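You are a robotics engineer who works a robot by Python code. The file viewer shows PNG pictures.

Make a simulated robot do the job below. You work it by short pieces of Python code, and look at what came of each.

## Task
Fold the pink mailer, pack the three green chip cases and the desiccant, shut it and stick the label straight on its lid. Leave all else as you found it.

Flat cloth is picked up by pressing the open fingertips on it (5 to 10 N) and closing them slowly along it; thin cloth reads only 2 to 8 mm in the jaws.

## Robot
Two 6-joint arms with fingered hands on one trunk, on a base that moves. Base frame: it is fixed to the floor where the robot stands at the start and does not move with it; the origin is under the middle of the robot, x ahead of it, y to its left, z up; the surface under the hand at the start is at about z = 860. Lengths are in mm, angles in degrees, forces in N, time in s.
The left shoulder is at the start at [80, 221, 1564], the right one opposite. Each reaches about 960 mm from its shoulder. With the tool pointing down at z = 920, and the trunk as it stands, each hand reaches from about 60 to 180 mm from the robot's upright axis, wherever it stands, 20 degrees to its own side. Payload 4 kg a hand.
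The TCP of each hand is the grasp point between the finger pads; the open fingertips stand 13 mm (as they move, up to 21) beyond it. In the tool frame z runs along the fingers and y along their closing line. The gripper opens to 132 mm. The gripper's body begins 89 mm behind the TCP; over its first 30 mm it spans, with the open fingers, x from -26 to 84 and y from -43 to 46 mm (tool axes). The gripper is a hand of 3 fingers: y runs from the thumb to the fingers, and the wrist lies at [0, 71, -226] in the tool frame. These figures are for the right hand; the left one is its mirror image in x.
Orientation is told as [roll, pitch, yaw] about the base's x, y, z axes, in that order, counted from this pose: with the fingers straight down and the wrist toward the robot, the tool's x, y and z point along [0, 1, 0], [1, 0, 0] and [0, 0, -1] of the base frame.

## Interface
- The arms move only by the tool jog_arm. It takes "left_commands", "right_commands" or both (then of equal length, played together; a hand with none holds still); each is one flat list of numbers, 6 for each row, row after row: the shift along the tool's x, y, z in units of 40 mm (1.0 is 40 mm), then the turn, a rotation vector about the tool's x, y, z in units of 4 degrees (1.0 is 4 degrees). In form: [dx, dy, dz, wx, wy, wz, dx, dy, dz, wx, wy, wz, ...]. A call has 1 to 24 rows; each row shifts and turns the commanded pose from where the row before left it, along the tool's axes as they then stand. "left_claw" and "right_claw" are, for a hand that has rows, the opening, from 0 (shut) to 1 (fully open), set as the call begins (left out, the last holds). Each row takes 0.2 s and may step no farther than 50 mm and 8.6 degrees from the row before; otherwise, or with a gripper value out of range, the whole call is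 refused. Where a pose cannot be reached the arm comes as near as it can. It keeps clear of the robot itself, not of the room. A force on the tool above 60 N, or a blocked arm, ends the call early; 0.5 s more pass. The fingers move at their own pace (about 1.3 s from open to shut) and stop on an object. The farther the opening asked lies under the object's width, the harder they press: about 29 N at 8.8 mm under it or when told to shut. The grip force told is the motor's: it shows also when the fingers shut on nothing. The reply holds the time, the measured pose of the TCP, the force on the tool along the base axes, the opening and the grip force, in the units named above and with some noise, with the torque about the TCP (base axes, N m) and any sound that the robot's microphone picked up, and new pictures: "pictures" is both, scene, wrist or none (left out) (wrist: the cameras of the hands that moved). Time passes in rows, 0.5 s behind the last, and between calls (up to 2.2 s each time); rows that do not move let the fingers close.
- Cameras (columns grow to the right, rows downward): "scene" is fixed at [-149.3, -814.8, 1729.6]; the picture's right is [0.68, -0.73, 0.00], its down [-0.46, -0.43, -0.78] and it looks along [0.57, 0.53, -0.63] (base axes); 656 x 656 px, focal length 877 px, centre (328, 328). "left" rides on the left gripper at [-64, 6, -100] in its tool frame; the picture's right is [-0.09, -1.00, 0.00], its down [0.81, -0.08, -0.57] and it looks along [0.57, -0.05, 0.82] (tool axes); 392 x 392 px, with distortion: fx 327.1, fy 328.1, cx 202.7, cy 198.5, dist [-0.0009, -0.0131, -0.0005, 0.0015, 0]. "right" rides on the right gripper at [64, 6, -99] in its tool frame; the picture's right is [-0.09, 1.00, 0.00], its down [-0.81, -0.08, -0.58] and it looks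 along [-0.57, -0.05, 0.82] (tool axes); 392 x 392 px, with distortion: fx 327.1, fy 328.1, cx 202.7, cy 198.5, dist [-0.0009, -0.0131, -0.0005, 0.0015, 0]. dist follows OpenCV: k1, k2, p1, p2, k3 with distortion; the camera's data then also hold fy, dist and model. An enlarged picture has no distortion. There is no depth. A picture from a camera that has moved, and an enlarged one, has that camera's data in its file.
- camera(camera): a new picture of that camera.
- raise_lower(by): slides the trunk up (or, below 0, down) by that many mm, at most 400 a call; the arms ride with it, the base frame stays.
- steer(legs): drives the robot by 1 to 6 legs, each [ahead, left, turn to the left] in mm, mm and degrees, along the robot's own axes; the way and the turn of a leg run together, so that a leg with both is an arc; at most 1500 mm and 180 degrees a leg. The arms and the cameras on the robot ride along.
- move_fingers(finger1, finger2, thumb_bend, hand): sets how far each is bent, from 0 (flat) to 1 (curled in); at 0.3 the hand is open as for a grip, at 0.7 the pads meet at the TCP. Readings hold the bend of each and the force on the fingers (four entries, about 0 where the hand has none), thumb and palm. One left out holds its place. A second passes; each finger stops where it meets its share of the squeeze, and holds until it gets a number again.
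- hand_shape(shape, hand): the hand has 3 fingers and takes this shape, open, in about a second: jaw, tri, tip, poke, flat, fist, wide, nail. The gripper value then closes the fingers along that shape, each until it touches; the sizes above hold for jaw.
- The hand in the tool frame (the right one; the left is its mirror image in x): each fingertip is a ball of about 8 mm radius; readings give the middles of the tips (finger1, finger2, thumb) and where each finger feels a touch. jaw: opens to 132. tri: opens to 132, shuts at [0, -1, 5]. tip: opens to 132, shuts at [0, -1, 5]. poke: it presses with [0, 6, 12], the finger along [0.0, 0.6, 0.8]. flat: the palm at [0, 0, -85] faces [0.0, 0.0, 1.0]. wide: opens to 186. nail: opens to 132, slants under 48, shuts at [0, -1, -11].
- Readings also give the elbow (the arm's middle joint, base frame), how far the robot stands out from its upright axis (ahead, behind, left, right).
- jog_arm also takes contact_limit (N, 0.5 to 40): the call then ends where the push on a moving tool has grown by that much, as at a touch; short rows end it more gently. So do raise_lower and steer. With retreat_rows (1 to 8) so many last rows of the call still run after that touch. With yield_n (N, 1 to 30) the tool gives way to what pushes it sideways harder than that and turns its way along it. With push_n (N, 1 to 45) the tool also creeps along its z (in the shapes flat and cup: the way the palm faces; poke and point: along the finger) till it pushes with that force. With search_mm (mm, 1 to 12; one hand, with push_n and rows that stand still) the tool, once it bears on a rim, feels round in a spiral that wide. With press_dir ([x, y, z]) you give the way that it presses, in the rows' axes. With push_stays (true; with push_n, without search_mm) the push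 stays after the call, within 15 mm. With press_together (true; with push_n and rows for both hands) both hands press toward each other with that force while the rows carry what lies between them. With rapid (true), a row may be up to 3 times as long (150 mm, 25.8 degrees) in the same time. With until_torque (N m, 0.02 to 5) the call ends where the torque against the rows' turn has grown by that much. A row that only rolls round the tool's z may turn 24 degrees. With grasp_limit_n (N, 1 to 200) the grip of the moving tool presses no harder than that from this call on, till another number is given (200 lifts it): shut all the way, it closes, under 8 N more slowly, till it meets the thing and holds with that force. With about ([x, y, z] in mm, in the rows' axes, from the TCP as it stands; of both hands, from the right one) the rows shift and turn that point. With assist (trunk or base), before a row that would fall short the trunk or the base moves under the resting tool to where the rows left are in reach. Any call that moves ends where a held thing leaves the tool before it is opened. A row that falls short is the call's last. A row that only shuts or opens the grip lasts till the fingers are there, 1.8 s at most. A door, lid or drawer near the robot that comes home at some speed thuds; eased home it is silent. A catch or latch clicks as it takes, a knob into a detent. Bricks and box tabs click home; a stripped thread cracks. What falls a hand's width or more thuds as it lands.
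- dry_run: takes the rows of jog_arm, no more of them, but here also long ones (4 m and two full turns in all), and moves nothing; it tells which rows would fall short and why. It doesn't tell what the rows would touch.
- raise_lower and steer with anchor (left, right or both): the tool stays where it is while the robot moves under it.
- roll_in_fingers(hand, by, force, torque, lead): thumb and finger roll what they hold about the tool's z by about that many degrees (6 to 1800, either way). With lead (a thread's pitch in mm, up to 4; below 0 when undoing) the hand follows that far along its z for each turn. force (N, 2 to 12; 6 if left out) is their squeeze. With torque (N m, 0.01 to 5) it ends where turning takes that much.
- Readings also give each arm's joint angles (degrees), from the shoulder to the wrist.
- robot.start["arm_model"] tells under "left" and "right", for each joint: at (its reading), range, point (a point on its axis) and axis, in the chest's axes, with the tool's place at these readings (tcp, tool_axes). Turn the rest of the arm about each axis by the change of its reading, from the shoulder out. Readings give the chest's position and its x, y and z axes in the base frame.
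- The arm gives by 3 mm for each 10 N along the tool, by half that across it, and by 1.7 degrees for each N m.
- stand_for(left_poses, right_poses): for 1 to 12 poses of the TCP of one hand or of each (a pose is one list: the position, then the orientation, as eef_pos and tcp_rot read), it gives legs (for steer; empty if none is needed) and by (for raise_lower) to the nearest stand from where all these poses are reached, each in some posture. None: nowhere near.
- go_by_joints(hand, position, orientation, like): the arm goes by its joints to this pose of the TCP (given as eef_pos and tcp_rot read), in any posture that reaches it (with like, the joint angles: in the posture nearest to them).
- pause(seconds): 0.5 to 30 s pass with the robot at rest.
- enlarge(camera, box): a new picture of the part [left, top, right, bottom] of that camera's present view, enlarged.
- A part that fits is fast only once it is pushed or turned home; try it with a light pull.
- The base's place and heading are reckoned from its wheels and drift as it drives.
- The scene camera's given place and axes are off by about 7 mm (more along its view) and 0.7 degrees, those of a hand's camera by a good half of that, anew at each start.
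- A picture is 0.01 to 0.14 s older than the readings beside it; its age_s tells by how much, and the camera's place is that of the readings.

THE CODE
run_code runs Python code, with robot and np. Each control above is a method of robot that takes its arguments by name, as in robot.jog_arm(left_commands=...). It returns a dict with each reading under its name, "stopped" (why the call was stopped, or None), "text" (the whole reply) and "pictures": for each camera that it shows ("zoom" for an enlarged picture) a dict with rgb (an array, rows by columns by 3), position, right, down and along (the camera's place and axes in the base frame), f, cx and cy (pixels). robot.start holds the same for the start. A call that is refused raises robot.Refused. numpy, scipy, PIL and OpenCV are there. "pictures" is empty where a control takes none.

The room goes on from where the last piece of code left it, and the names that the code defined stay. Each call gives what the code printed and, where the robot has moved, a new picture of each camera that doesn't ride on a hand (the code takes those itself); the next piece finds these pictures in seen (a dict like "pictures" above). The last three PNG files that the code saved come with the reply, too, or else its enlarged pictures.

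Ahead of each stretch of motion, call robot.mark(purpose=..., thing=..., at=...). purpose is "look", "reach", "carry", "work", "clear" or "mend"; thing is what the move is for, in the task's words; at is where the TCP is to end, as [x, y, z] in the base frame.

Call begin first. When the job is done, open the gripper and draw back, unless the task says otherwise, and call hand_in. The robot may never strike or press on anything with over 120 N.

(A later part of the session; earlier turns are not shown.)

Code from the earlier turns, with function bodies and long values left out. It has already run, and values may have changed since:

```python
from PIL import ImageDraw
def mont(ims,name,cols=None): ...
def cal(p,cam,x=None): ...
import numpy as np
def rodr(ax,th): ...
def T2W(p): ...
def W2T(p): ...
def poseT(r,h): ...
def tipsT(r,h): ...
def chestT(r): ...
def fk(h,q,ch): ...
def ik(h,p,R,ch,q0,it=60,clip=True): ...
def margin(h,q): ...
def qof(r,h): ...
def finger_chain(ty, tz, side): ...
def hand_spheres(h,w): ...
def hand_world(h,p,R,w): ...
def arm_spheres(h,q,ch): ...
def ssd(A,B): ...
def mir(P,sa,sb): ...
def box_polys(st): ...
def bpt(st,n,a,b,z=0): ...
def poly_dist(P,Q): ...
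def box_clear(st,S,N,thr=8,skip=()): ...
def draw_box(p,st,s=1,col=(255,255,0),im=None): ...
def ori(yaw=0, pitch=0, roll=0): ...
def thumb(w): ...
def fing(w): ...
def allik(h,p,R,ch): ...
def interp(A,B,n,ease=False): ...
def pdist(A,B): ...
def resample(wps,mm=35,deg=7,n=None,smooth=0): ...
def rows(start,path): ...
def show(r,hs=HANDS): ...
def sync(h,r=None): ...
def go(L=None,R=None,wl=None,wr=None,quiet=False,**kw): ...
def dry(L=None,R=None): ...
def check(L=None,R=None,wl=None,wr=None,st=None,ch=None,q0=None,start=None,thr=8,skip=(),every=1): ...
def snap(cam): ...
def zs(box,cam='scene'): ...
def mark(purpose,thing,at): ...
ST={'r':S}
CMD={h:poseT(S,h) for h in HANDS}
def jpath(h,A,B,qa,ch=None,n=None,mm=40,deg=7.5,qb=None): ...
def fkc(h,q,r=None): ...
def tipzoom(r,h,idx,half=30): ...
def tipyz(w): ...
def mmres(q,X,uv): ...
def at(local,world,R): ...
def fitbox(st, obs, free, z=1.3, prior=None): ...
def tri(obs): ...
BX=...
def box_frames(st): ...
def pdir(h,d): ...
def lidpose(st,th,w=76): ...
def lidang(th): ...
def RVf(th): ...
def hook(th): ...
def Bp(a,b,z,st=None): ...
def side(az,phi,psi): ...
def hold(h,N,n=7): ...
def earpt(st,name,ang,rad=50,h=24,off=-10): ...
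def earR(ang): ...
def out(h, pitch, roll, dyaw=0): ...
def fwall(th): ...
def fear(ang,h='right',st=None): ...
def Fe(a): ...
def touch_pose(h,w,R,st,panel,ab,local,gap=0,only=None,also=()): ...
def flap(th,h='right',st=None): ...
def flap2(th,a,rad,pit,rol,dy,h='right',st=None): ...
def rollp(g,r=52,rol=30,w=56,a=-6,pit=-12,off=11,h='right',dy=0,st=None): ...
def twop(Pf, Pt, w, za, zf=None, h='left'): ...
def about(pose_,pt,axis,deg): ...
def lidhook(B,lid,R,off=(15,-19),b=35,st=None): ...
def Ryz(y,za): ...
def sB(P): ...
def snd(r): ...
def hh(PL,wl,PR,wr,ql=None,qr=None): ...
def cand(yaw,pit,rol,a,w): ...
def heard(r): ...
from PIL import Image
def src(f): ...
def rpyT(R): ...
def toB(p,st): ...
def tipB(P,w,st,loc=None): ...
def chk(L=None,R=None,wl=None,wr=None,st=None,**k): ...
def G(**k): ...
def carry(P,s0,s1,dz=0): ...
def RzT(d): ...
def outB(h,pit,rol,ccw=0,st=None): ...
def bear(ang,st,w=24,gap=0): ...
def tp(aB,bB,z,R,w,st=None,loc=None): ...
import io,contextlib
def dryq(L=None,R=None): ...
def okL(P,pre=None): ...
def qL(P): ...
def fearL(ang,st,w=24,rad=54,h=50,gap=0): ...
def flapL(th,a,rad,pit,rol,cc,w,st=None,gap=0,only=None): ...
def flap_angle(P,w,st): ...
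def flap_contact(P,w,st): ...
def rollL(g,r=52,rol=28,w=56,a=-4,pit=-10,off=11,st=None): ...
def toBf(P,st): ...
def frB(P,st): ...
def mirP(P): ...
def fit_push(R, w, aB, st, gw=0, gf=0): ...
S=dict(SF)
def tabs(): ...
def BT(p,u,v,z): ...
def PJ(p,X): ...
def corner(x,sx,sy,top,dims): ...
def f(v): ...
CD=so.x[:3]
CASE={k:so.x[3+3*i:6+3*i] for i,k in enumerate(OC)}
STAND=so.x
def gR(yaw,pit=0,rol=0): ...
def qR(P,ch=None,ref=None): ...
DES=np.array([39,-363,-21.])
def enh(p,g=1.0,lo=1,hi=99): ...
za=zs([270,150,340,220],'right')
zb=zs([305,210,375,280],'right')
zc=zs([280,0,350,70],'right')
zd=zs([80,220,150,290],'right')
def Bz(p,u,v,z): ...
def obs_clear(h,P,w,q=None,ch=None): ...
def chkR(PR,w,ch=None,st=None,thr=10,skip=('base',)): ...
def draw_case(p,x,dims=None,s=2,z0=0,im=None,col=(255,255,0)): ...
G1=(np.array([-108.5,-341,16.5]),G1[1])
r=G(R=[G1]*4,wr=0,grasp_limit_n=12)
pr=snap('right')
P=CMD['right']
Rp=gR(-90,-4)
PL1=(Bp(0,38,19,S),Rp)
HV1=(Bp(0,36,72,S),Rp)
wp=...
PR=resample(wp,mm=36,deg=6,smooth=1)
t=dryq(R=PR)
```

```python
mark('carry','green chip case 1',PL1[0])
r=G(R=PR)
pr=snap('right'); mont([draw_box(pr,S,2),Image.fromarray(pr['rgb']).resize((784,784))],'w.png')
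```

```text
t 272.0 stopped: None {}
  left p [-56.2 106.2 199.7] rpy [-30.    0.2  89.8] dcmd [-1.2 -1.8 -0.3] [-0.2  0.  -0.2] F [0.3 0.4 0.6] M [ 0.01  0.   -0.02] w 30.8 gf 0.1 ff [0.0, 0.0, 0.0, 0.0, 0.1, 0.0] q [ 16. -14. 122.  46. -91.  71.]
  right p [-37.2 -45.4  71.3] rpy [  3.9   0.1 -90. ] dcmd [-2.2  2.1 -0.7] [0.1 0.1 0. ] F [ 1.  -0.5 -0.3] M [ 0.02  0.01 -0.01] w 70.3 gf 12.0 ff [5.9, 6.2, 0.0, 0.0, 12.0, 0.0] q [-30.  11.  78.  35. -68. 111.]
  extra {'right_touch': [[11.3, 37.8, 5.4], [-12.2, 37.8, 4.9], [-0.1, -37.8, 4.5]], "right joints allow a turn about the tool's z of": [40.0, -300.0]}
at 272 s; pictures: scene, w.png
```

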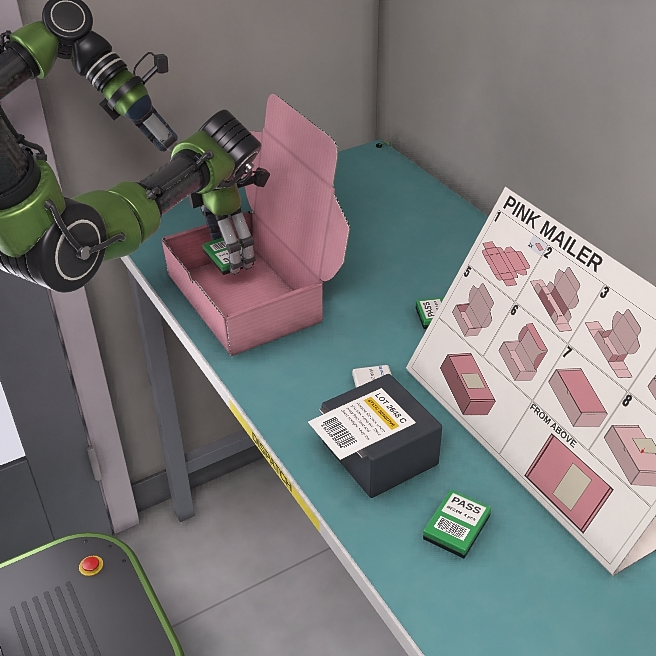

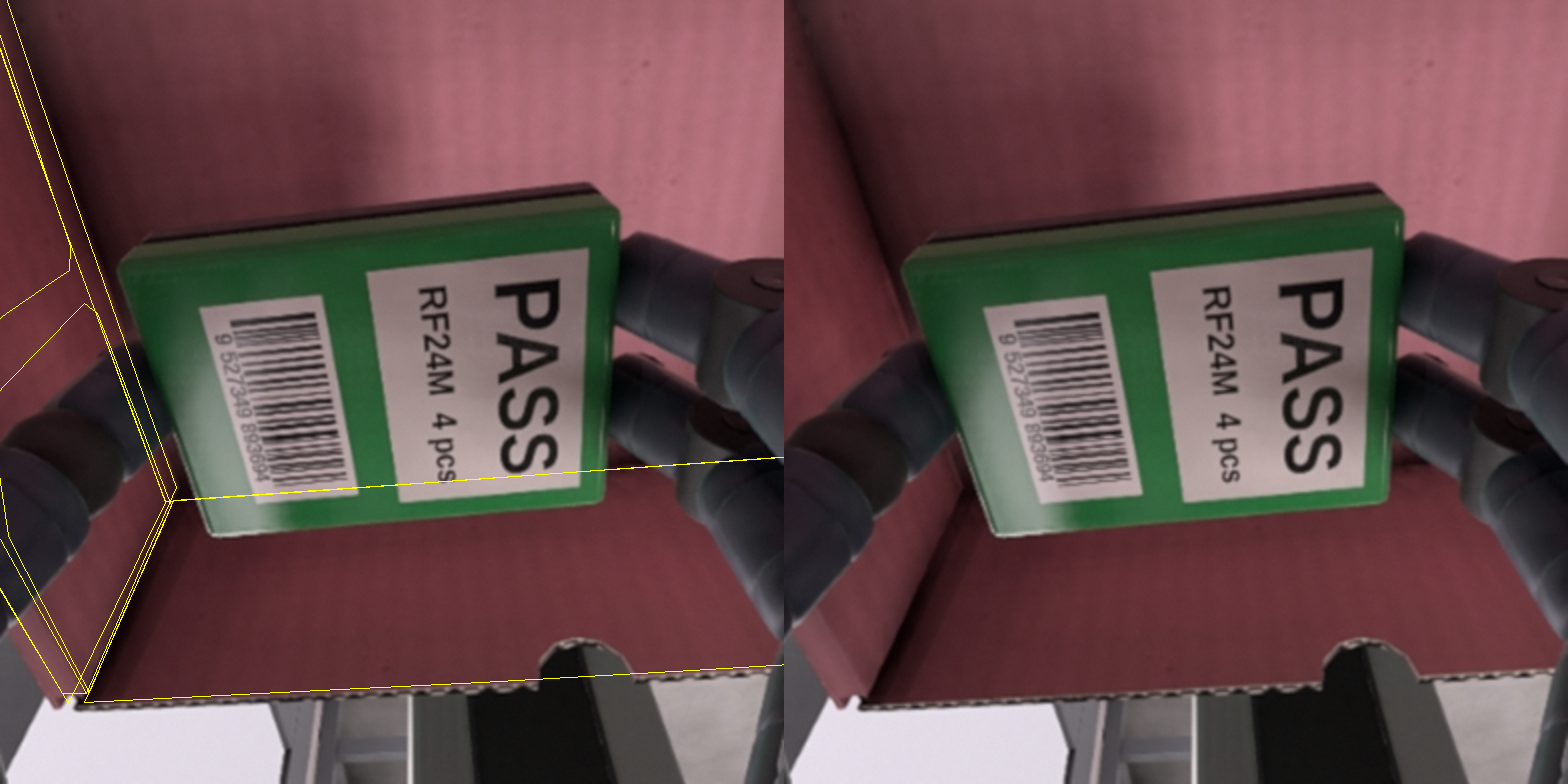

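```python
ya=zs([0,0,70,70],'right'); yb=zs([60,215,130,285],'right'); yc=zs([255,295,325,365],'right'); yd=zs([10,305,80,375],'right')
mont([enh(ya),enh(yb)],'z1.png'); mont([enh(yc),enh(yd)],'z2.png')
```

```text
at 272 s; pictures: z1.png, z2.png
```

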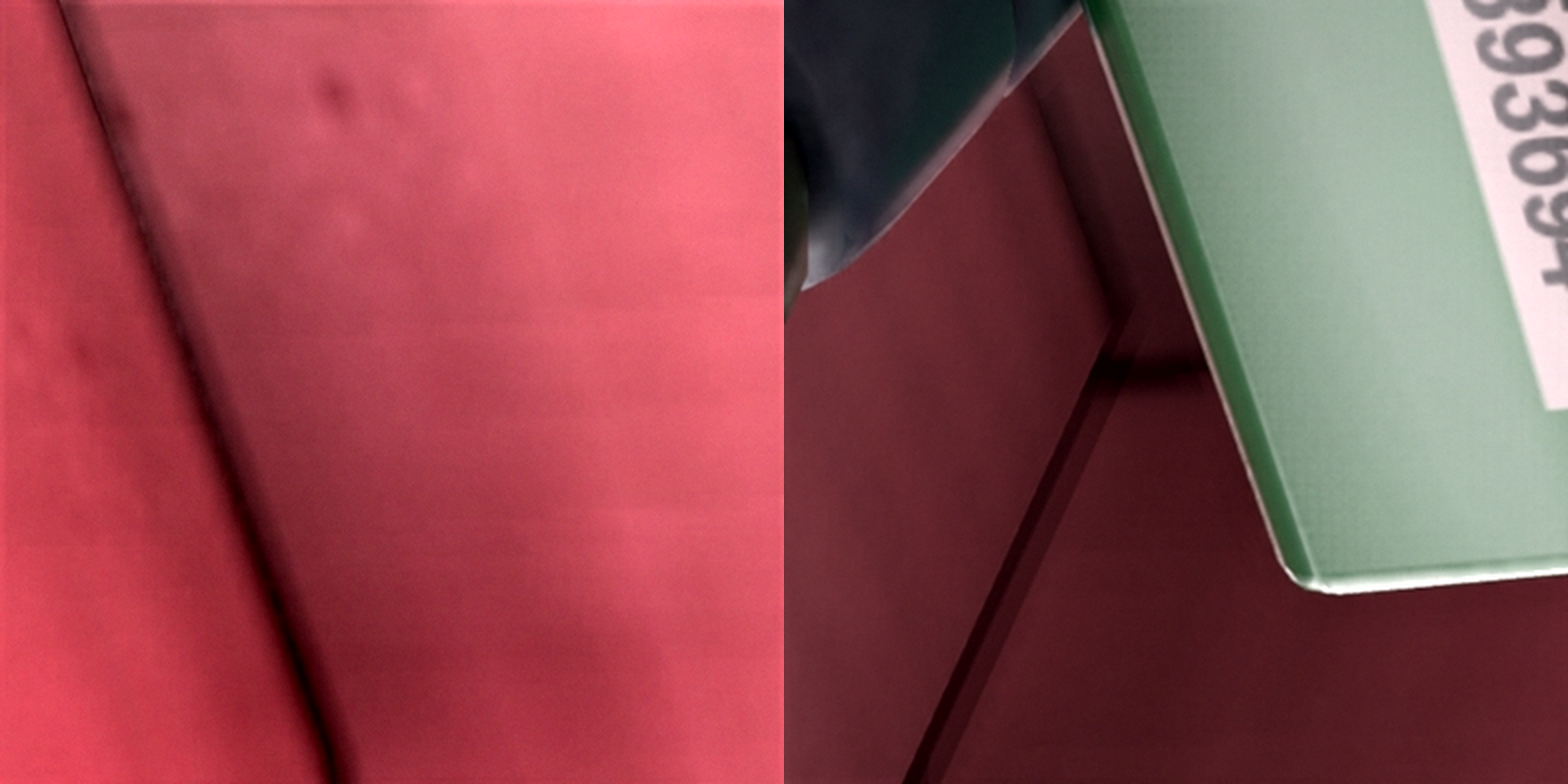

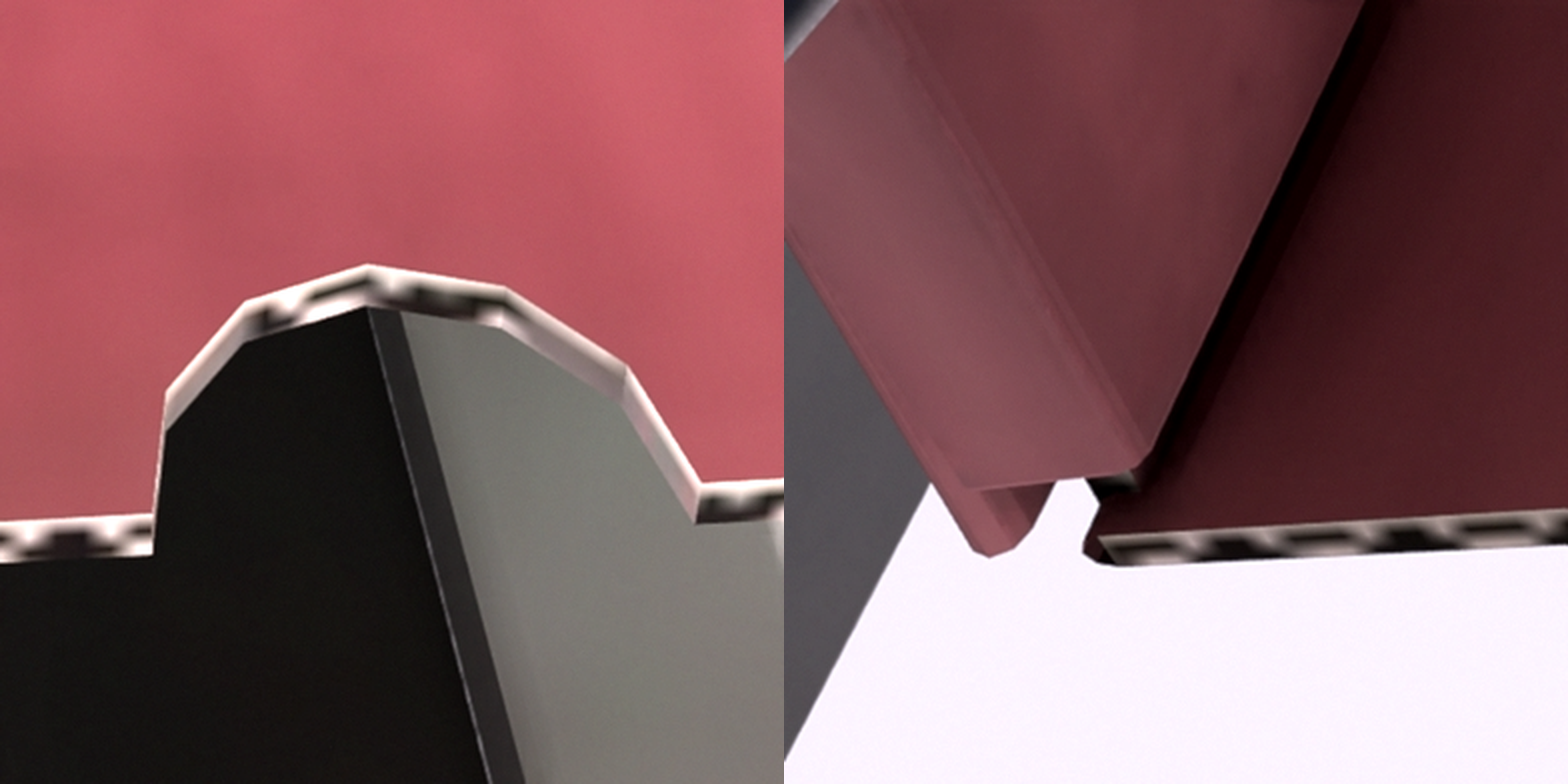

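```python
for dz in (0,2.5,4):
    nl=np.mean([Bz(yc,u,v,74+dz)[1] for u,v in [(152,514),(700,483)]]); nr=np.mean([Bz(zd,u-784,v,74+dz)[1] for u,v in [(934,467),(1383,461)]])
    print('dz',dz,'notch',round(nl,1),round(nr,1))
    print(' L foot',[np.round(Bz(p,u,v,2.6+dz)[:2]-[0,nl],1) for p,u,v in [(yb,1113-784,330),(ya,327,780),(ya,60,5)]],'wall end',round(Bz(yd,1100-784,535,74+dz)[1]-nl,1),'top inner',round(Bz(yd,1152-784,447,74.5+dz)[1]-nl,1))
    print(' R foot',[np.round(Bz(p,u,v,2.6+dz)[:2]-[0,nr],1) for p,u,v in [(za,366,425),(zc,370,780),(zc,434,5)]],'wall end',round(Bz(zb,1214-784,543,74+dz)[1]-nr,1),'top inner',round(Bz(zb,1137-784,447,74.5+dz)[1]-nr,1))
```

```text
dz 0 notch -0.1 4.6
 L foot [array([-74.3, 117. ]), array([ 34.5, 116.9]), array([ 64.1, 116.7])] wall end 123.3 top inner 118.3
 R foot [array([ -72.8, -116.8]), array([   5.2, -116.7]), array([  41.2, -116.4])] wall end -122.5 top inner -118.1
dz 2.5 notch 0.6 3.6
 L foot [array([-72.4, 115. ]), array([ 34.8, 114.9]), array([ 64. , 114.6])] wall end 120.1 top inner 115.3
 R foot [array([ -71.6, -115. ]), array([   5.4, -115. ]), array([  41. , -114.8])] wall end -120.4 top inner -116.0
dz 4 notch 1.1 2.9
 L foot [array([-71.2, 113.7]), array([ 35. , 113.6]), array([ 63.9, 113.3])] wall end 118.2 top inner 113.3
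 R foot [array([ -70.9, -114. ]), array([   5.6, -114. ]), array([  40.9, -113.7])] wall end -119.1 top inner -114.8
at 272 s; pictures: none, as the robot has not moved
```

```python
S.update(b=-82.5); BX.update({k:S[k] for k in ('a','b','yaw')})
sync('right')
PL1=(Bp(0,39,19.3,S),Rp)
r=G(R=interp(CMD['right'],PL1,4,ease=True),quiet=True)
print(np.round(toB(poseT(r,'right')[0],S),1),r['right_force'])
```

```text
[ 0.8 38.2 20.2] [0.1, 0.1, 0.5]
at 273 s; pictures: scene
```

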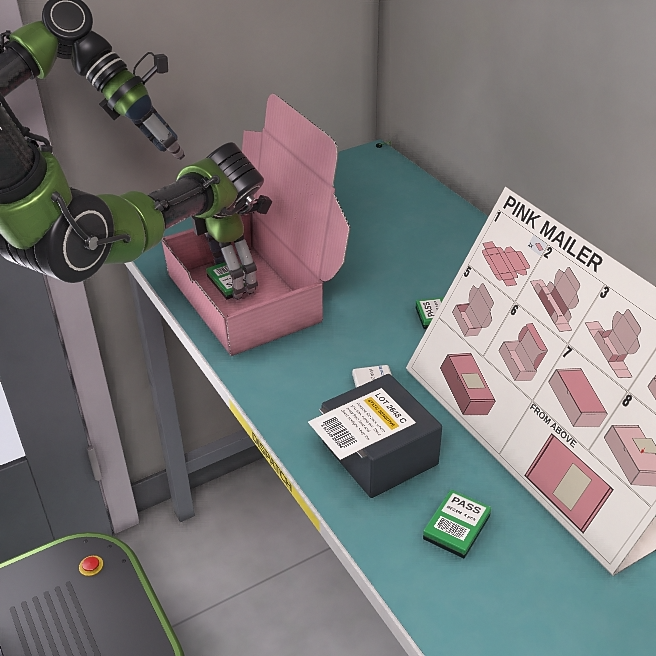

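```python
sync('right'); P=CMD['right']
G2=(np.array([CASE[2][0],CASE[2][1],17.]),gR(CASE[2][2]-180,-3))
H2=(G2[0]+[0,0,36],G2[1])
Pd=(P[0]+[0,0,-1.2],P[1])
def leave(Pd,rest,up=100,**k):
    return [Pd,Pd]+resample([Pd,(Pd[0]+[0,-3,45],Pd[1])]+rest,**k)
rest=[(Bp(-4,5,108,S),gR(-92,-4)),(np.array([-42.,-230,120]),gR(-105,-4)),(np.array([-38.,-450,122]),gR(-130,-4)),(np.array([-24.,-600,108]),gR(-149,-3)),(G2[0]+[0,2,66],G2[1]),H2]
PR=leave(Pd,rest,mm=45,deg=7,smooth=1)
chkR(PR+[G2],92); print(dryq(R=PR+[G2]))
```

```text
0 [-34 -44  19] [-29  15  63  39 -60 103] dq3  {} {'lid': ('cam', 9.0), 'eFL': ('th', 9.3), 'sL': ('th', 6.2), 'iL': ('th', 5.3)} tab5
1 [-34 -44  19] [-29  15  63  39 -60 103] dq0  {} {'lid': ('cam', 9.0), 'eFL': ('th', 9.3), 'sL': ('th', 6.2), 'iL': ('th', 5.3)} tab5
2 [-34 -48  62] [-29  13  73  36 -67 109] dq10  {} {} 
3 [-38 -71  99] [-27  10  84  35 -73 113] dq10  {} {} 
4 [ -40 -111  111] [-23   7  90  34 -76 113] dq6  {} {} 
5 [ -41 -154  114] [-17   4  94  35 -78 113] dq5  {} {} 
6 [ -41 -197  117] [-12   1  97  35 -79 112] dq5  {} {} 
7 [ -42 -241  120] [ -6   0 100  36 -81 111] dq5  {} {} 
8 [ -41 -284  120] [  0  -1 101  36 -82 110] dq6  {} {} 
9 [ -40 -328  121] [  6  -2 101  36 -83 109] dq6  {} {} 
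10 [ -39 -372  121] [ 12  -1 101  37 -83 108] dq6  {} {} 
11 [ -39 -415  122] [ 18   0 100  37 -84 107] dq5  {} {} 
12 [ -37 -459  121] [ 24   2  98  37 -84 107] dq5  {} {} 
13 [ -33 -502  117] [ 29   4  94  37 -83 107] dq4  {} {} 
14 [ -29 -545  113] [ 33   8  89  37 -81 107] dq4  {} {} 
15 [ -25 -588  109] [ 37  11  84  37 -79 107] dq5  {} {} 
16 [ -20 -627   91] [ 40  15  75  37 -75 105] dq8  {} {} 
17 [ -18 -641   53] [ 41  18  65  38 -69 101] dq10  {} {} 
18 [ -18 -641   17] [ 41  20  55  41 -63  96] dq9  {} {} tab3
ok
at 273 s; pictures: scene
```

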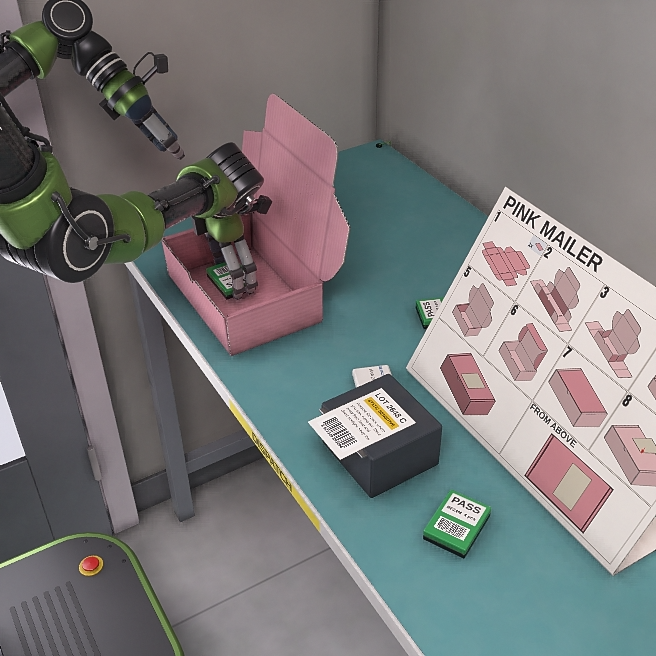

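```python
mark('reach','green chip case 2',G2[0])
r=G(R=PR,wr=92)
pr=snap('right'); draw_case(pr,CASE[2]).save('w.png')
z1=zs([150,200,330,380]); mont([draw_box(z1,S,1),z1],'z1.png')
```

```text
t 277.4 stopped: None {}
  left p [-55.6 104.9 199.9] rpy [-30.    0.1  89.8] dcmd [-0.6 -3.1 -0.1] [-0.1  0.  -0.2] F [ 0.1 -0.4  0.1] M [ 0.03 -0.05  0.  ] w 30.8 gf 0.1 ff [0.0, 0.0, 0.0, 0.1, 0.0, 0.0] q [ 16. -14. 122.  46. -91.  71.]
  right p [ -16.8 -641.9   49.6] rpy [   3.     0.3 -152.4] dcmd [ 1.3 -1.3 -3.4] [ 0.1 -0.3  0.3] F [-0.1  0.2  0.1] M [-0.    0.01  0.04] w 90.8 gf 0.1 ff [0.1, 0.0, 0.0, 0.1, 0.0, 0.0] q [ 42.  18.  66.  39. -69. 100.]
  extra {"right joints allow a turn about the tool's z of": [50.0, -290.0]}
at 277 s; pictures: scene, w.png, z1.png
```

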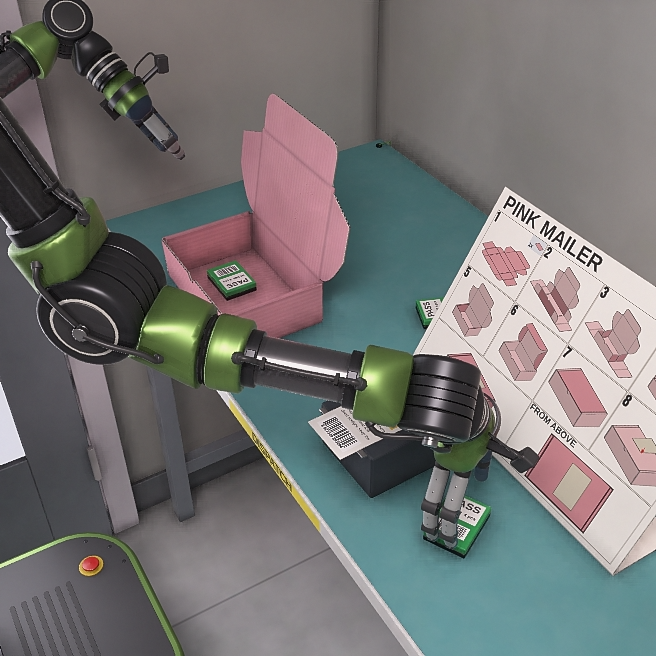

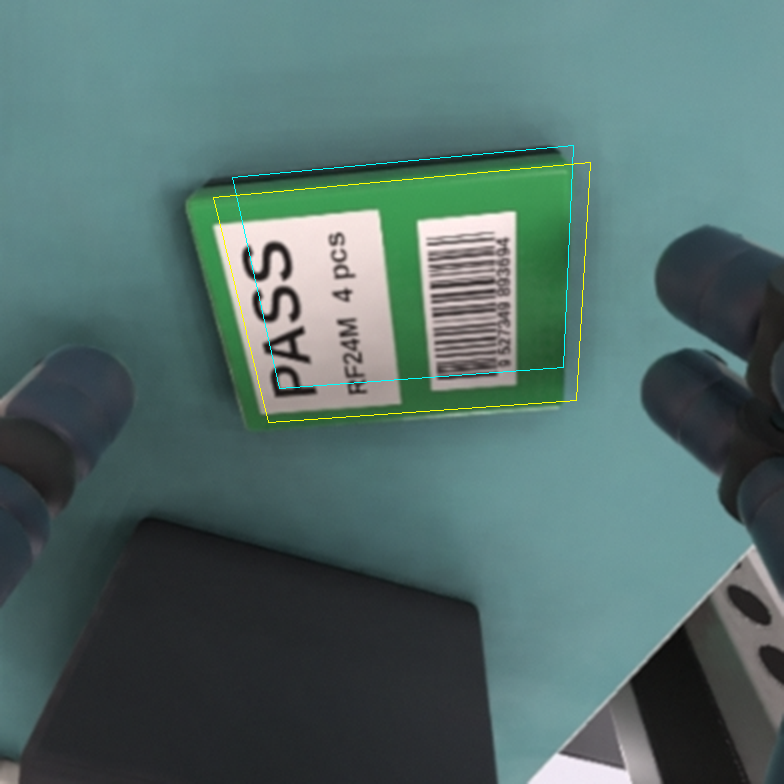

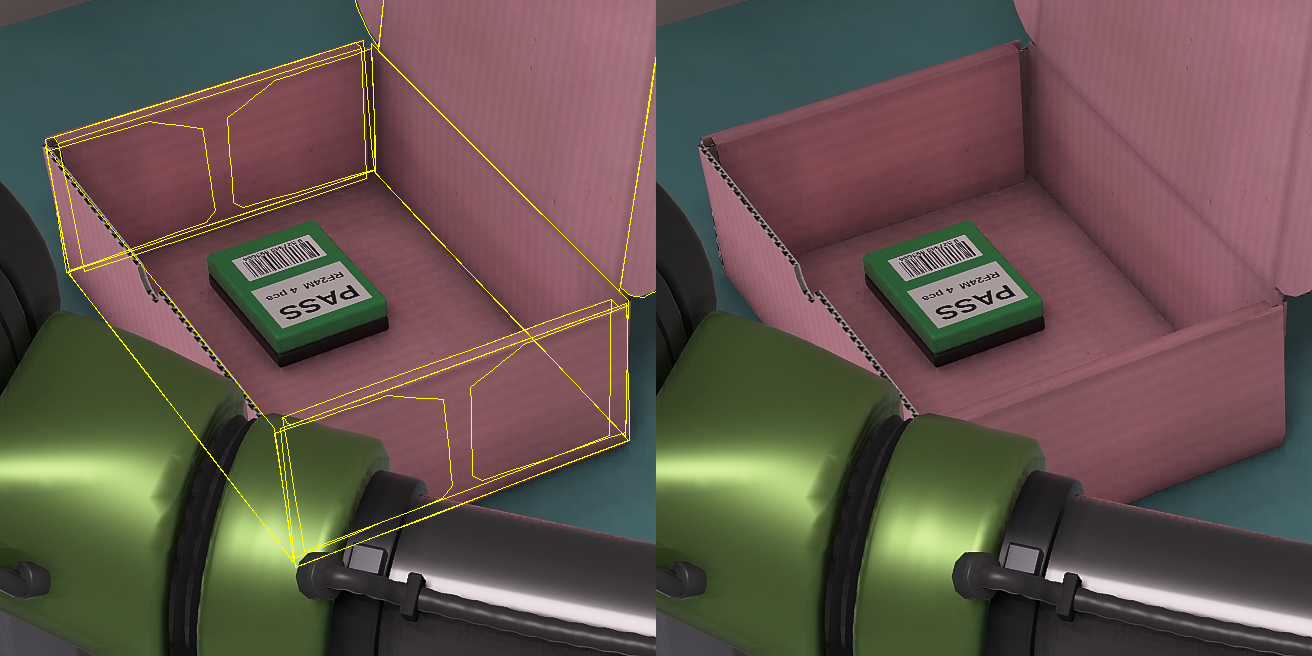

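```python
sync('right')
G2=(np.array([-15.3,-638.5,17.]),G2[1])
r=G(R=interp(CMD['right'],G2,3,ease=True),quiet=True)
print(np.round(poseT(r,'right')[0],1),r['right_force'])
r=G(R=[G2]*3,wr=0,grasp_limit_n=12)
print(np.round(tipsT(r,'right'),1))
pr=snap('right'); draw_case(pr,CASE[2]).save('w.png')
```

```text
[ -14.9 -638.7   18.5] [0.2, 0.2, -1.0]
t 280.8 stopped: None {}
  left p [-55.6 104.8 199.9] rpy [-30.    0.1  89.8] dcmd [-0.6 -3.2 -0.1] [-0.1  0.  -0.2] F [-0.   0.1  0.1] M [ 0.    0.02 -0.03] w 30.8 gf 0.0 ff [0.0, 0.0, 0.1, 0.0, 0.0, 0.1] q [ 16. -14. 122.  46. -91.  71.]
  right p [ -15.6 -638.1   17.6] rpy [   3.1   -0.1 -153. ] dcmd [-0.3  0.4  0.6] [-0.1  0.  -0.3] F [-0.3 -1.   0.4] M [ 0.02  0.01 -0.01] w 70.8 gf 12.4 ff [6.4, 5.9, 0.1, 0.1, 12.5, 0.0] q [ 41.  19.  59.  40. -64.  97.]
  extra {'left_mean force': [0.01, 0.04, -0.17], 'right_mean force': [0.0, -0.09, -0.1], 'right_touch': [[11.9, 39.3, 4.4], [-12.0, 40.5, 4.8], [-0.1, -35.9, 4.4]], "right joints allow a turn about the tool's z of": [50.0, -70.0]}
[[ -50.  -669.2   13.1]
 [ -61.5 -648.1   13.1]
 [  23.  -618.7   13.7]]
at 281 s; pictures: scene, w.png
```

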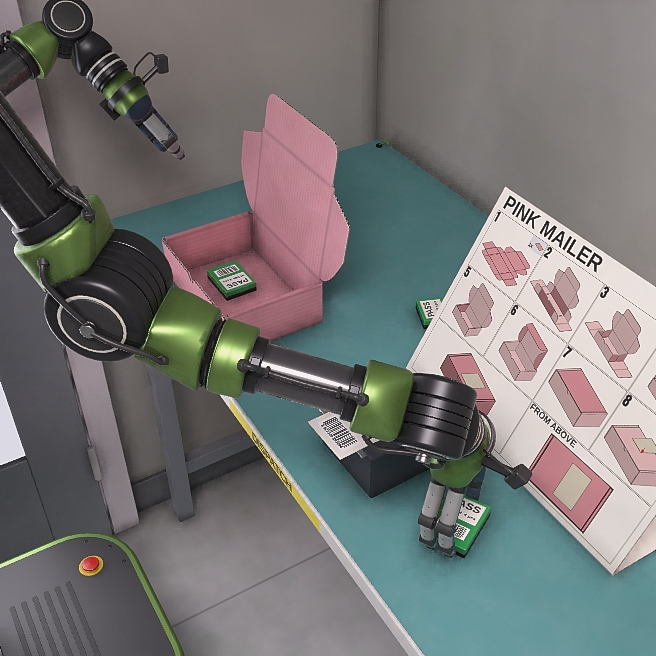

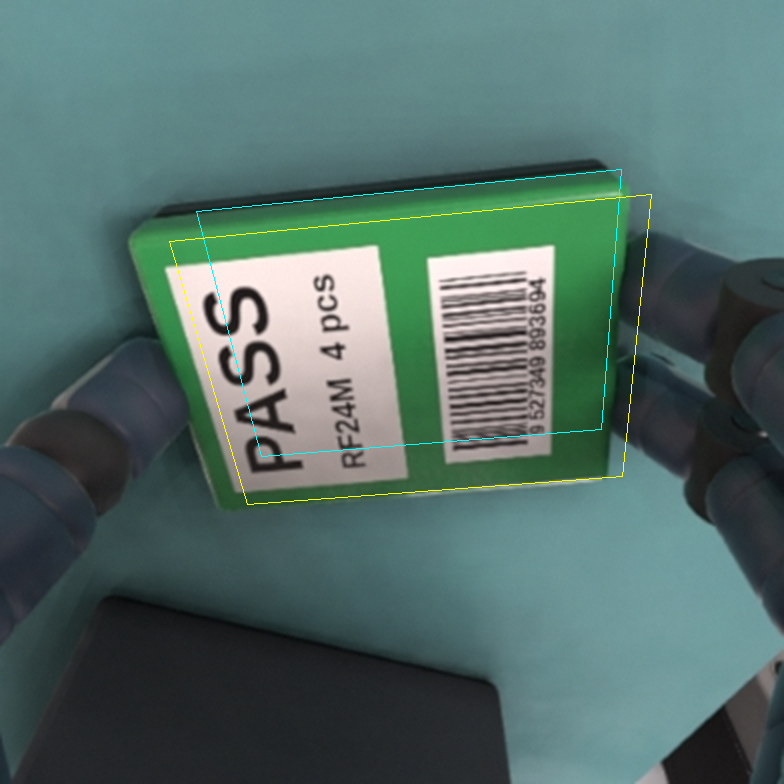

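```python
sync('right'); P=CMD['right']
Rp=gR(-90,-3.1)
PL2=(Bp(-2.5,39,36.8,S),Rp); HV2=(Bp(-2.5,38,64,S),Rp)
wp=[P,(P[0]+[0,1,45],P[1]),(np.array([-24.,-605,112]),gR(-149,-3)),(np.array([-38.,-450,124]),gR(-130,-3)),(np.array([-44.,-230,120]),gR(-105,-3)),(np.array([-42.,-90,110]),gR(-92,-3)),(Bp(-3,33,92,S),Rp),HV2]
PR=resample(wp,mm=42,deg=7,smooth=1)
t=dryq(R=PR); print(t,len(PR)); 
f=io.StringIO()
with contextlib.redirect_stdout(f): chkR(PR+[PL2],72)
print([l for l in f.getvalue().split('\n') if "'" in l or 'ERR' in l])
```

```text
ok 17
["17 [-38 -44  37] [-30  14  67  37 -63 106] dq6  {} {'sL': ('th', 8.4), 'iL': ('th', 8.4)} "]
at 281 s; pictures: scene
```

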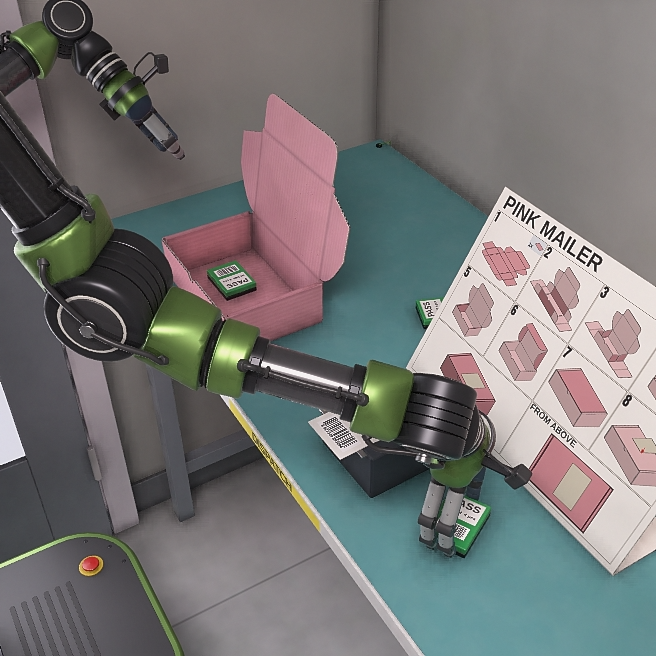

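```python
mark('carry','green chip case 2',PL2[0])
r=G(R=PR,quiet=True); print(r['stopped'],np.round(toB(poseT(r,'right')[0],S),1),r['right_grip_width'])
if r['stopped'] is None and r['right_grip_width']>65:
    sync('right')
    r=G(R=interp(CMD['right'],PL2,3,ease=True))
    print(np.round(toB(poseT(r,'right')[0],S),1))
z1=zs([180,220,280,320]); pr=snap('right'); mont([z1,Image.fromarray(pr['rgb']).resize((656,656))],'z1.png')
```

```text
None [-4.4 39.3 68.6] 70.2
t 286.4 stopped: None {}
  left p [-57.7 105.3 198.4] rpy [-30.1   0.2  89.8] dcmd [-2.7 -2.7 -1.6] [-0.2 -0.1 -0.2] F [ 0.4  0.8 -0.5] M [ 0.    0.   -0.01] w 30.8 gf 0.0 ff [0.1, 0.0, 0.0, 0.0, 0.0, 0.1] q [ 16. -14. 121.  46. -91.  71.]
  right p [-37.  -44.1  38.8] rpy [  3.3   0.2 -90. ] dcmd [ 0.5 -0.6  2. ] [ 0.2 -0.2  0. ] F [-0.6  0.2  5.2] M [-0.1   0.   -0.01] w 70.0 gf 12.4 ff [6.7, 6.2, 0.0, 0.1, 12.6, 0.1] q [-30.  13.  70.  37. -64. 107.]
  extra {'right_touch': [[11.0, 38.6, 4.6], [-11.6, 39.2, 4.7], [0.6, -36.6, 3.8]], "right joints allow a turn about the tool's z of": [40.0, -170.0]}
[-2.  38.4 38.8]
at 286 s; pictures: scene, z1.png
```

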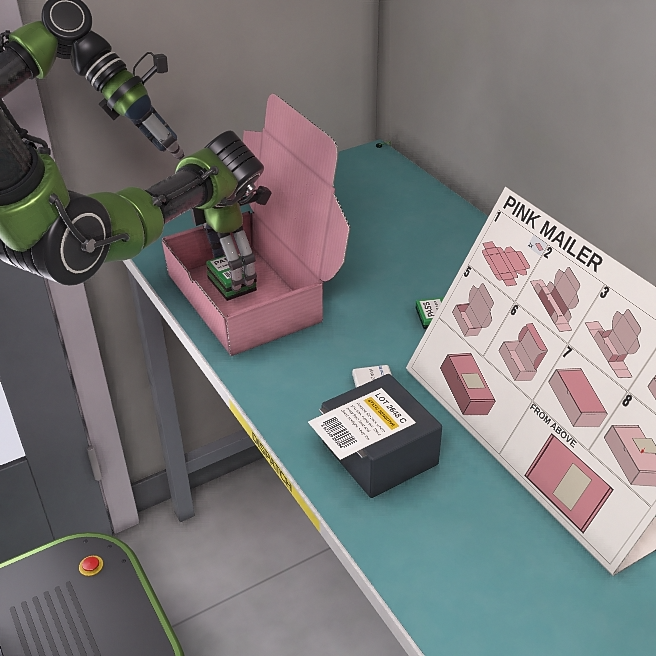

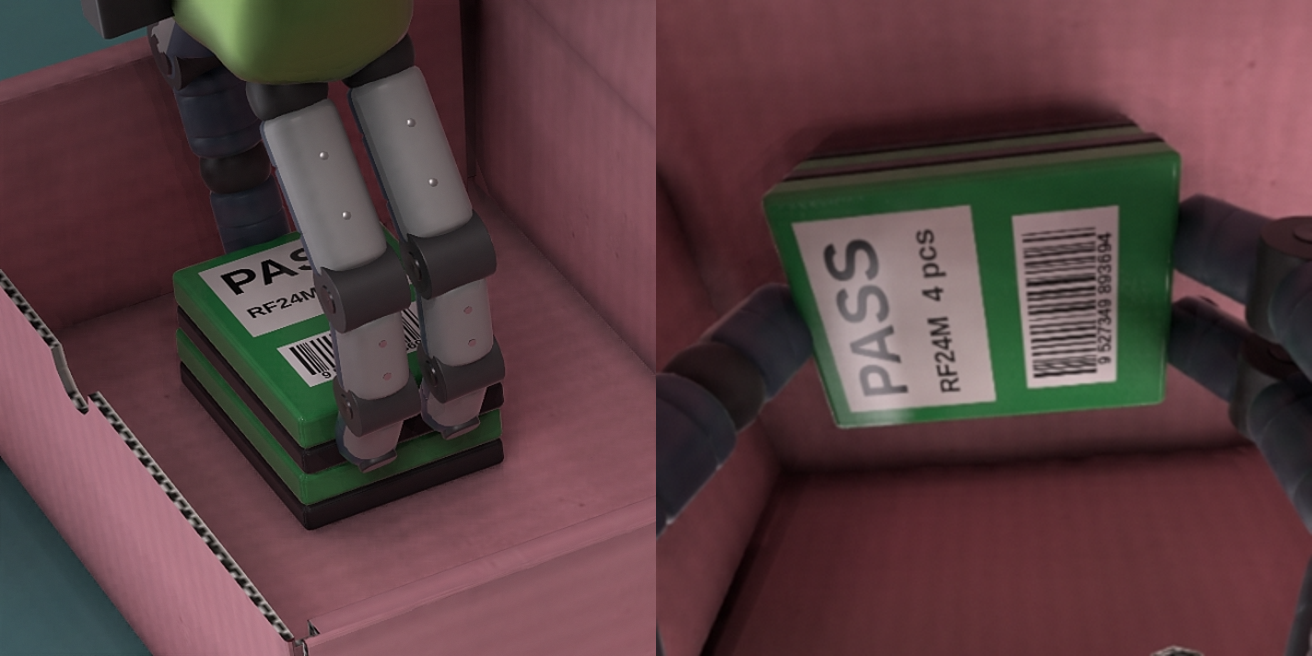

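```python
ch_=chestT(ST['r']); print(ch_[0])
u3=RzT(CASE[3][2])@[1,0,0]
G3=(np.r_[CASE[3][:2],18.]-6*u3,gR(CASE[3][2]-90,-9))
for dz in (-80,-100,-110,-120,-140): print(dz,qR(G3,(ch_[0]+[0,0,dz],ch_[1])))
DZ=120
P=CMD['right']; Pd=(P[0]+[0,0,1.5],P[1])
H3=(G3[0]+[0,0,DZ+22],G3[1])
rest=[(Bp(-4,5,112,S),gR(-92,-4)),(np.array([-35.,-230,128]),gR(-98,-6)),(np.array([0.,-325,140]),gR(-103,-8)),(np.array([70.,-345,152]),gR(-107,-9)),(np.array([140.,-322,162]),gR(-110,-9)),H3]
PR=leave(Pd,rest,mm=42,deg=7,smooth=1)
chkR(PR,[84]*5+[84],thr=25); print(dryq(R=PR))
print('descent')
for d in (40,80,120):
    c=(ch_[0]+[0,0,-d],ch_[1]); Pq=(H3[0]-[0,0,d],H3[1]); q=qR(Pq,c); print(d,obs_clear('right',Pq,76,q,c))
c=(ch_[0]+[0,0,-DZ],ch_[1]); q=qR(G3,c); print(obs_clear('right',G3,76,q,c), box_clear(S,*[np.vstack([hand_world('right',*G3,76)[0],arm_spheres('right',q,c)[0]]),np.r_[hand_world('right',*G3,76)[1],arm_spheres('right',q,c)[1]]],60))
```

```text
[-526.12 -118.4   698.2 ]
-80 [  0.21  43.42  30.12  41.48 -57.24  89.72]
-100 [  0.21  40.72  38.69  39.24 -61.72  94.13]
-110 [  0.21  39.86  41.99  38.45 -63.61  95.85]
-120 [  0.21  39.19  44.9   37.79 -65.38  97.39]
-140 [  0.22  38.28  49.91  36.74 -68.64 100.08]
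0 [-38 -44  38] [-30  14  69  37 -64 107] dq1  {} {'lid': ('cam', 14.0), 'eFL': ('th', 11.4), 'eBL': ('th', 13.5), 'oL': ('th', 12.5), 'sL': ('th', 6.5), 'iL': ('th', 6.5)} 
1 [-38 -44  38] [-30  14  69  37 -64 107] dq0  {} {'lid': ('cam', 14.0), 'eFL': ('th', 11.4), 'eBL': ('th', 13.5), 'oL': ('th', 12.5), 'sL': ('th', 6.5), 'iL': ('th', 6.5)} 
2 [-38 -46  79] [-29  12  78  35 -70 111] dq8  {} {'lid': ('cam', 21.2), 'oL': ('th', 23.6), 'sL': ('th', 17.9), 'iL': ('th', 17.9)} 
3 [-39 -73 108] [-27   9  87  34 -75 114] dq8  {} {} 
4 [ -38 -112  116] [-22   6  92  35 -77 112] dq4  {} {} 
5 [ -37 -152  120] [-17   4  95  36 -80 110] dq4  {} {} 
6 [ -36 -192  124] [-12   2  98  36 -82 107] dq5  {} {} 
7 [ -34 -232  128] [ -6   1 100  37 -85 104] dq5  {} {} 
8 [ -20 -269  133] [ -1   2 100  38 -87 101] dq5  {} {} 
9 [  -7 -307  138] [  4   3  99  39 -89  99] dq5  {} {} 
10 [  21 -331  144] [  7   7  95  39 -89  98] dq3  {} {'wR': ('th', 16.4)} 
11 [  59 -342  150] [  7  13  89  38 -87  99] dq6  {} {'wR': ('th', 10.8)} 
12 [  97 -336  156] [  6  18  82  37 -84 100] dq6  {} {} 
13 [ 135 -324  161] [  4  24  74  37 -80 102] dq7  {} {} 
14 [ 172 -308  161] [  2  30  64  36 -75 102] dq10  {'card': ('f1tip', np.float64(8.3))} {} 
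15 [ 209 -292  160] [  0  38  50  37 -69 100] dq13  {'card': ('f1', np.float64(8.4))} {} 
ok
descent
40 {'card': ('f1', np.float64(8.2))}
80 {'card': ('f1', np.float64(16.6))}
120 {'card': ('f2', np.float64(24.6))}
{'card': ('wrist', np.float64(17.5))} {'wR': ('fore', 53.7)}
at 286 s; pictures: scene
```

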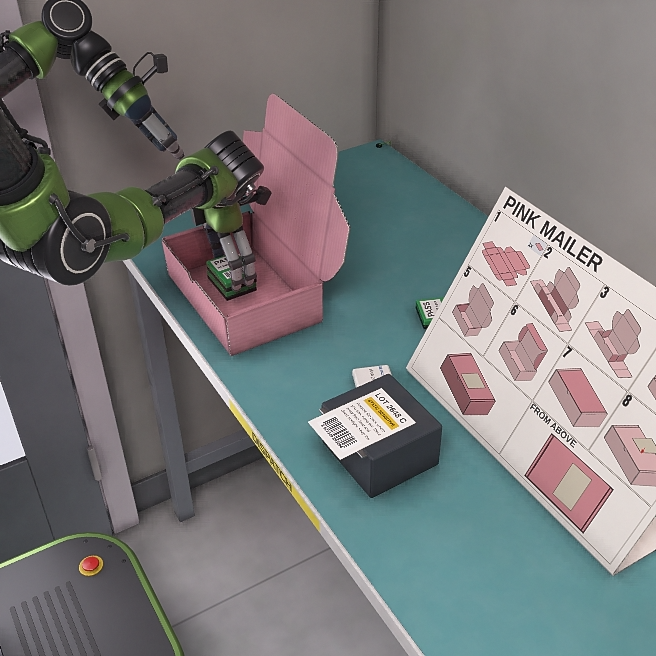

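```python
DZ=90
H3=(G3[0]+[-4,16,DZ+32],G3[1])
rest=[(Bp(-4,5,112,S),gR(-92,-4)),(np.array([-38.,-230,124]),gR(-98,-6)),(np.array([-8.,-335,130]),gR(-103,-8)),(np.array([55.,-356,136]),gR(-107,-9)),(np.array([115.,-322,140]),gR(-110,-9)),(np.array([160.,-285,140]),G3[1]),H3]
PR=leave(Pd,rest,mm=38,deg=7,smooth=1)
chkR(PR[5:],84,thr=30); print(dryq(R=PR))
for d in (0,30,60,90):
    c=(ch_[0]+[0,0,-d],ch_[1]); Pq=(H3[0]-[0,0,d],H3[1]); q=qR(Pq,c); print(d,np.round(q),obs_clear('right',Pq,84,q,c))
c=(ch_[0]+[0,0,-DZ],ch_[1]); q=qR(G3,c); print(np.round(q),obs_clear('right',G3,76,q,c))
Lq=poseT(ST['r'],'left'); print(box_clear(S,*hand_world('left',Lq[0]-[0,0,DZ],Lq[1],31),60))
```

```text
0 [ -39 -138  117] [-19   5  94  35 -79 111] dq23  {} {'sR': ('f2tip', 28.3), 'iR': ('f2tip', 28.3)} 
1 [ -38 -174  120] [-14   3  97  36 -81 108] dq4  {} {} 
2 [ -38 -211  122] [ -9   1  99  37 -83 105] dq4  {} {} 
3 [ -33 -247  125] [ -4   1 100  38 -85 103] dq5  {} {} 
4 [ -23 -282  127] [  1   1  99  38 -87 100] dq5  {} {} 
5 [ -13 -317  129] [  6   2  98  39 -88  97] dq4  {} {} 
6 [  10 -341  132] [  8   6  95  39 -88  96] dq3  {} {'wR': ('th', 29.1)} 
7 [  45 -353  135] [  9  11  89  39 -86  96] dq5  {} {'wR': ('th', 21.0)} 
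8 [  78 -343  138] [  7  15  83  38 -83  98] dq5  {} {'wR': ('th', 24.5)} 
9 [ 110 -325  140] [  4  20  77  37 -79 101] dq6  {} {} 
10 [ 139 -302  140] [  1  24  70  36 -75 102] dq6  {} {} 
11 [ 169 -283  140] [ -1  30  61  36 -70 103] dq8  {'card': ('f1', np.float64(24.8))} {} 
12 [ 205 -276  140] [ -1  38  47  37 -65 100] dq13  {'card': ('f1', np.float64(24.0))} {} 
ok
0 [ -1.  38.  47.  37. -65. 100.] {'card': ('f1', np.float64(24.0))}
30 [ -1.  38.  47.  37. -65. 100.] {'card': ('f1', np.float64(23.3))}
60 [ -1.  38.  47.  37. -65. 100.] {}
90 [ -1.  38.  47.  37. -65. 100.] {}
[  0.  42.  35.  40. -60.  92.] {'card': ('wrist', np.float64(17.5))}
{'eFL': ('th', 45.9), 'eBL': ('thtip', 59.4), 'oL': ('th', 39.3), 'sL': ('th', 39.3), 'iL': ('th', 43.6)}
at 286 s; pictures: scene
```

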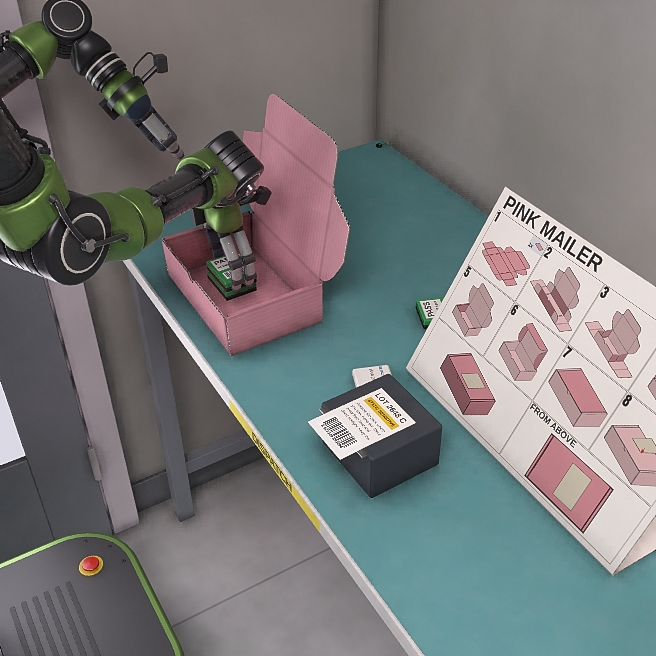

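```python
mark('reach','green chip case 3',G3[0])
r=G(R=PR,wr=82)
pr=snap('right'); PH3=pr
im=draw_case(pr,CASE[3]); im=draw_case(pr,DES,dims=(52,35,10),im=im); im=draw_case(pr,STAND[3:],dims=STAND[:3],im=im)
d=ImageDraw.Draw(im); d.line([tuple(PJ(pr,[95+148*t,-369,263*t])*2) for t in (0,0.5)],fill='red')
mont([im,Image.fromarray(pr['rgb']).resize((784,784))],'w.png')
```

```text
t 290.5 stopped: None {}
  left p [-56.4 106.7 199. ] rpy [-30.    0.3  89.9] dcmd [-1.4 -1.3 -1. ] [-0.3  0.  -0.1] F [-0.1  0.5 -0.3] M [-0.04 -0.01 -0.01] w 30.8 gf 0.0 ff [0.0, 0.0, 0.0, 0.0, 0.0, 0.1] q [ 16. -14. 122.  47. -91.  71.]
  right p [ 205.6 -275.4  141.4] rpy [   8.6   -0.4 -111.6] dcmd [0.4 0.7 1.4] [-0.2  0.5 -0. ] F [-0.4 -0.  -0.3] M [0.02 0.03 0.02] w 81.0 gf 0.0 ff [0.0, 0.0, 0.1, 0.0, 0.1, 0.0] q [ -2.  37.  50.  36. -67. 101.]
  extra {"right joints allow a turn about the tool's z of": [50.0, -40.0]}
at 291 s; pictures: scene, w.png
```

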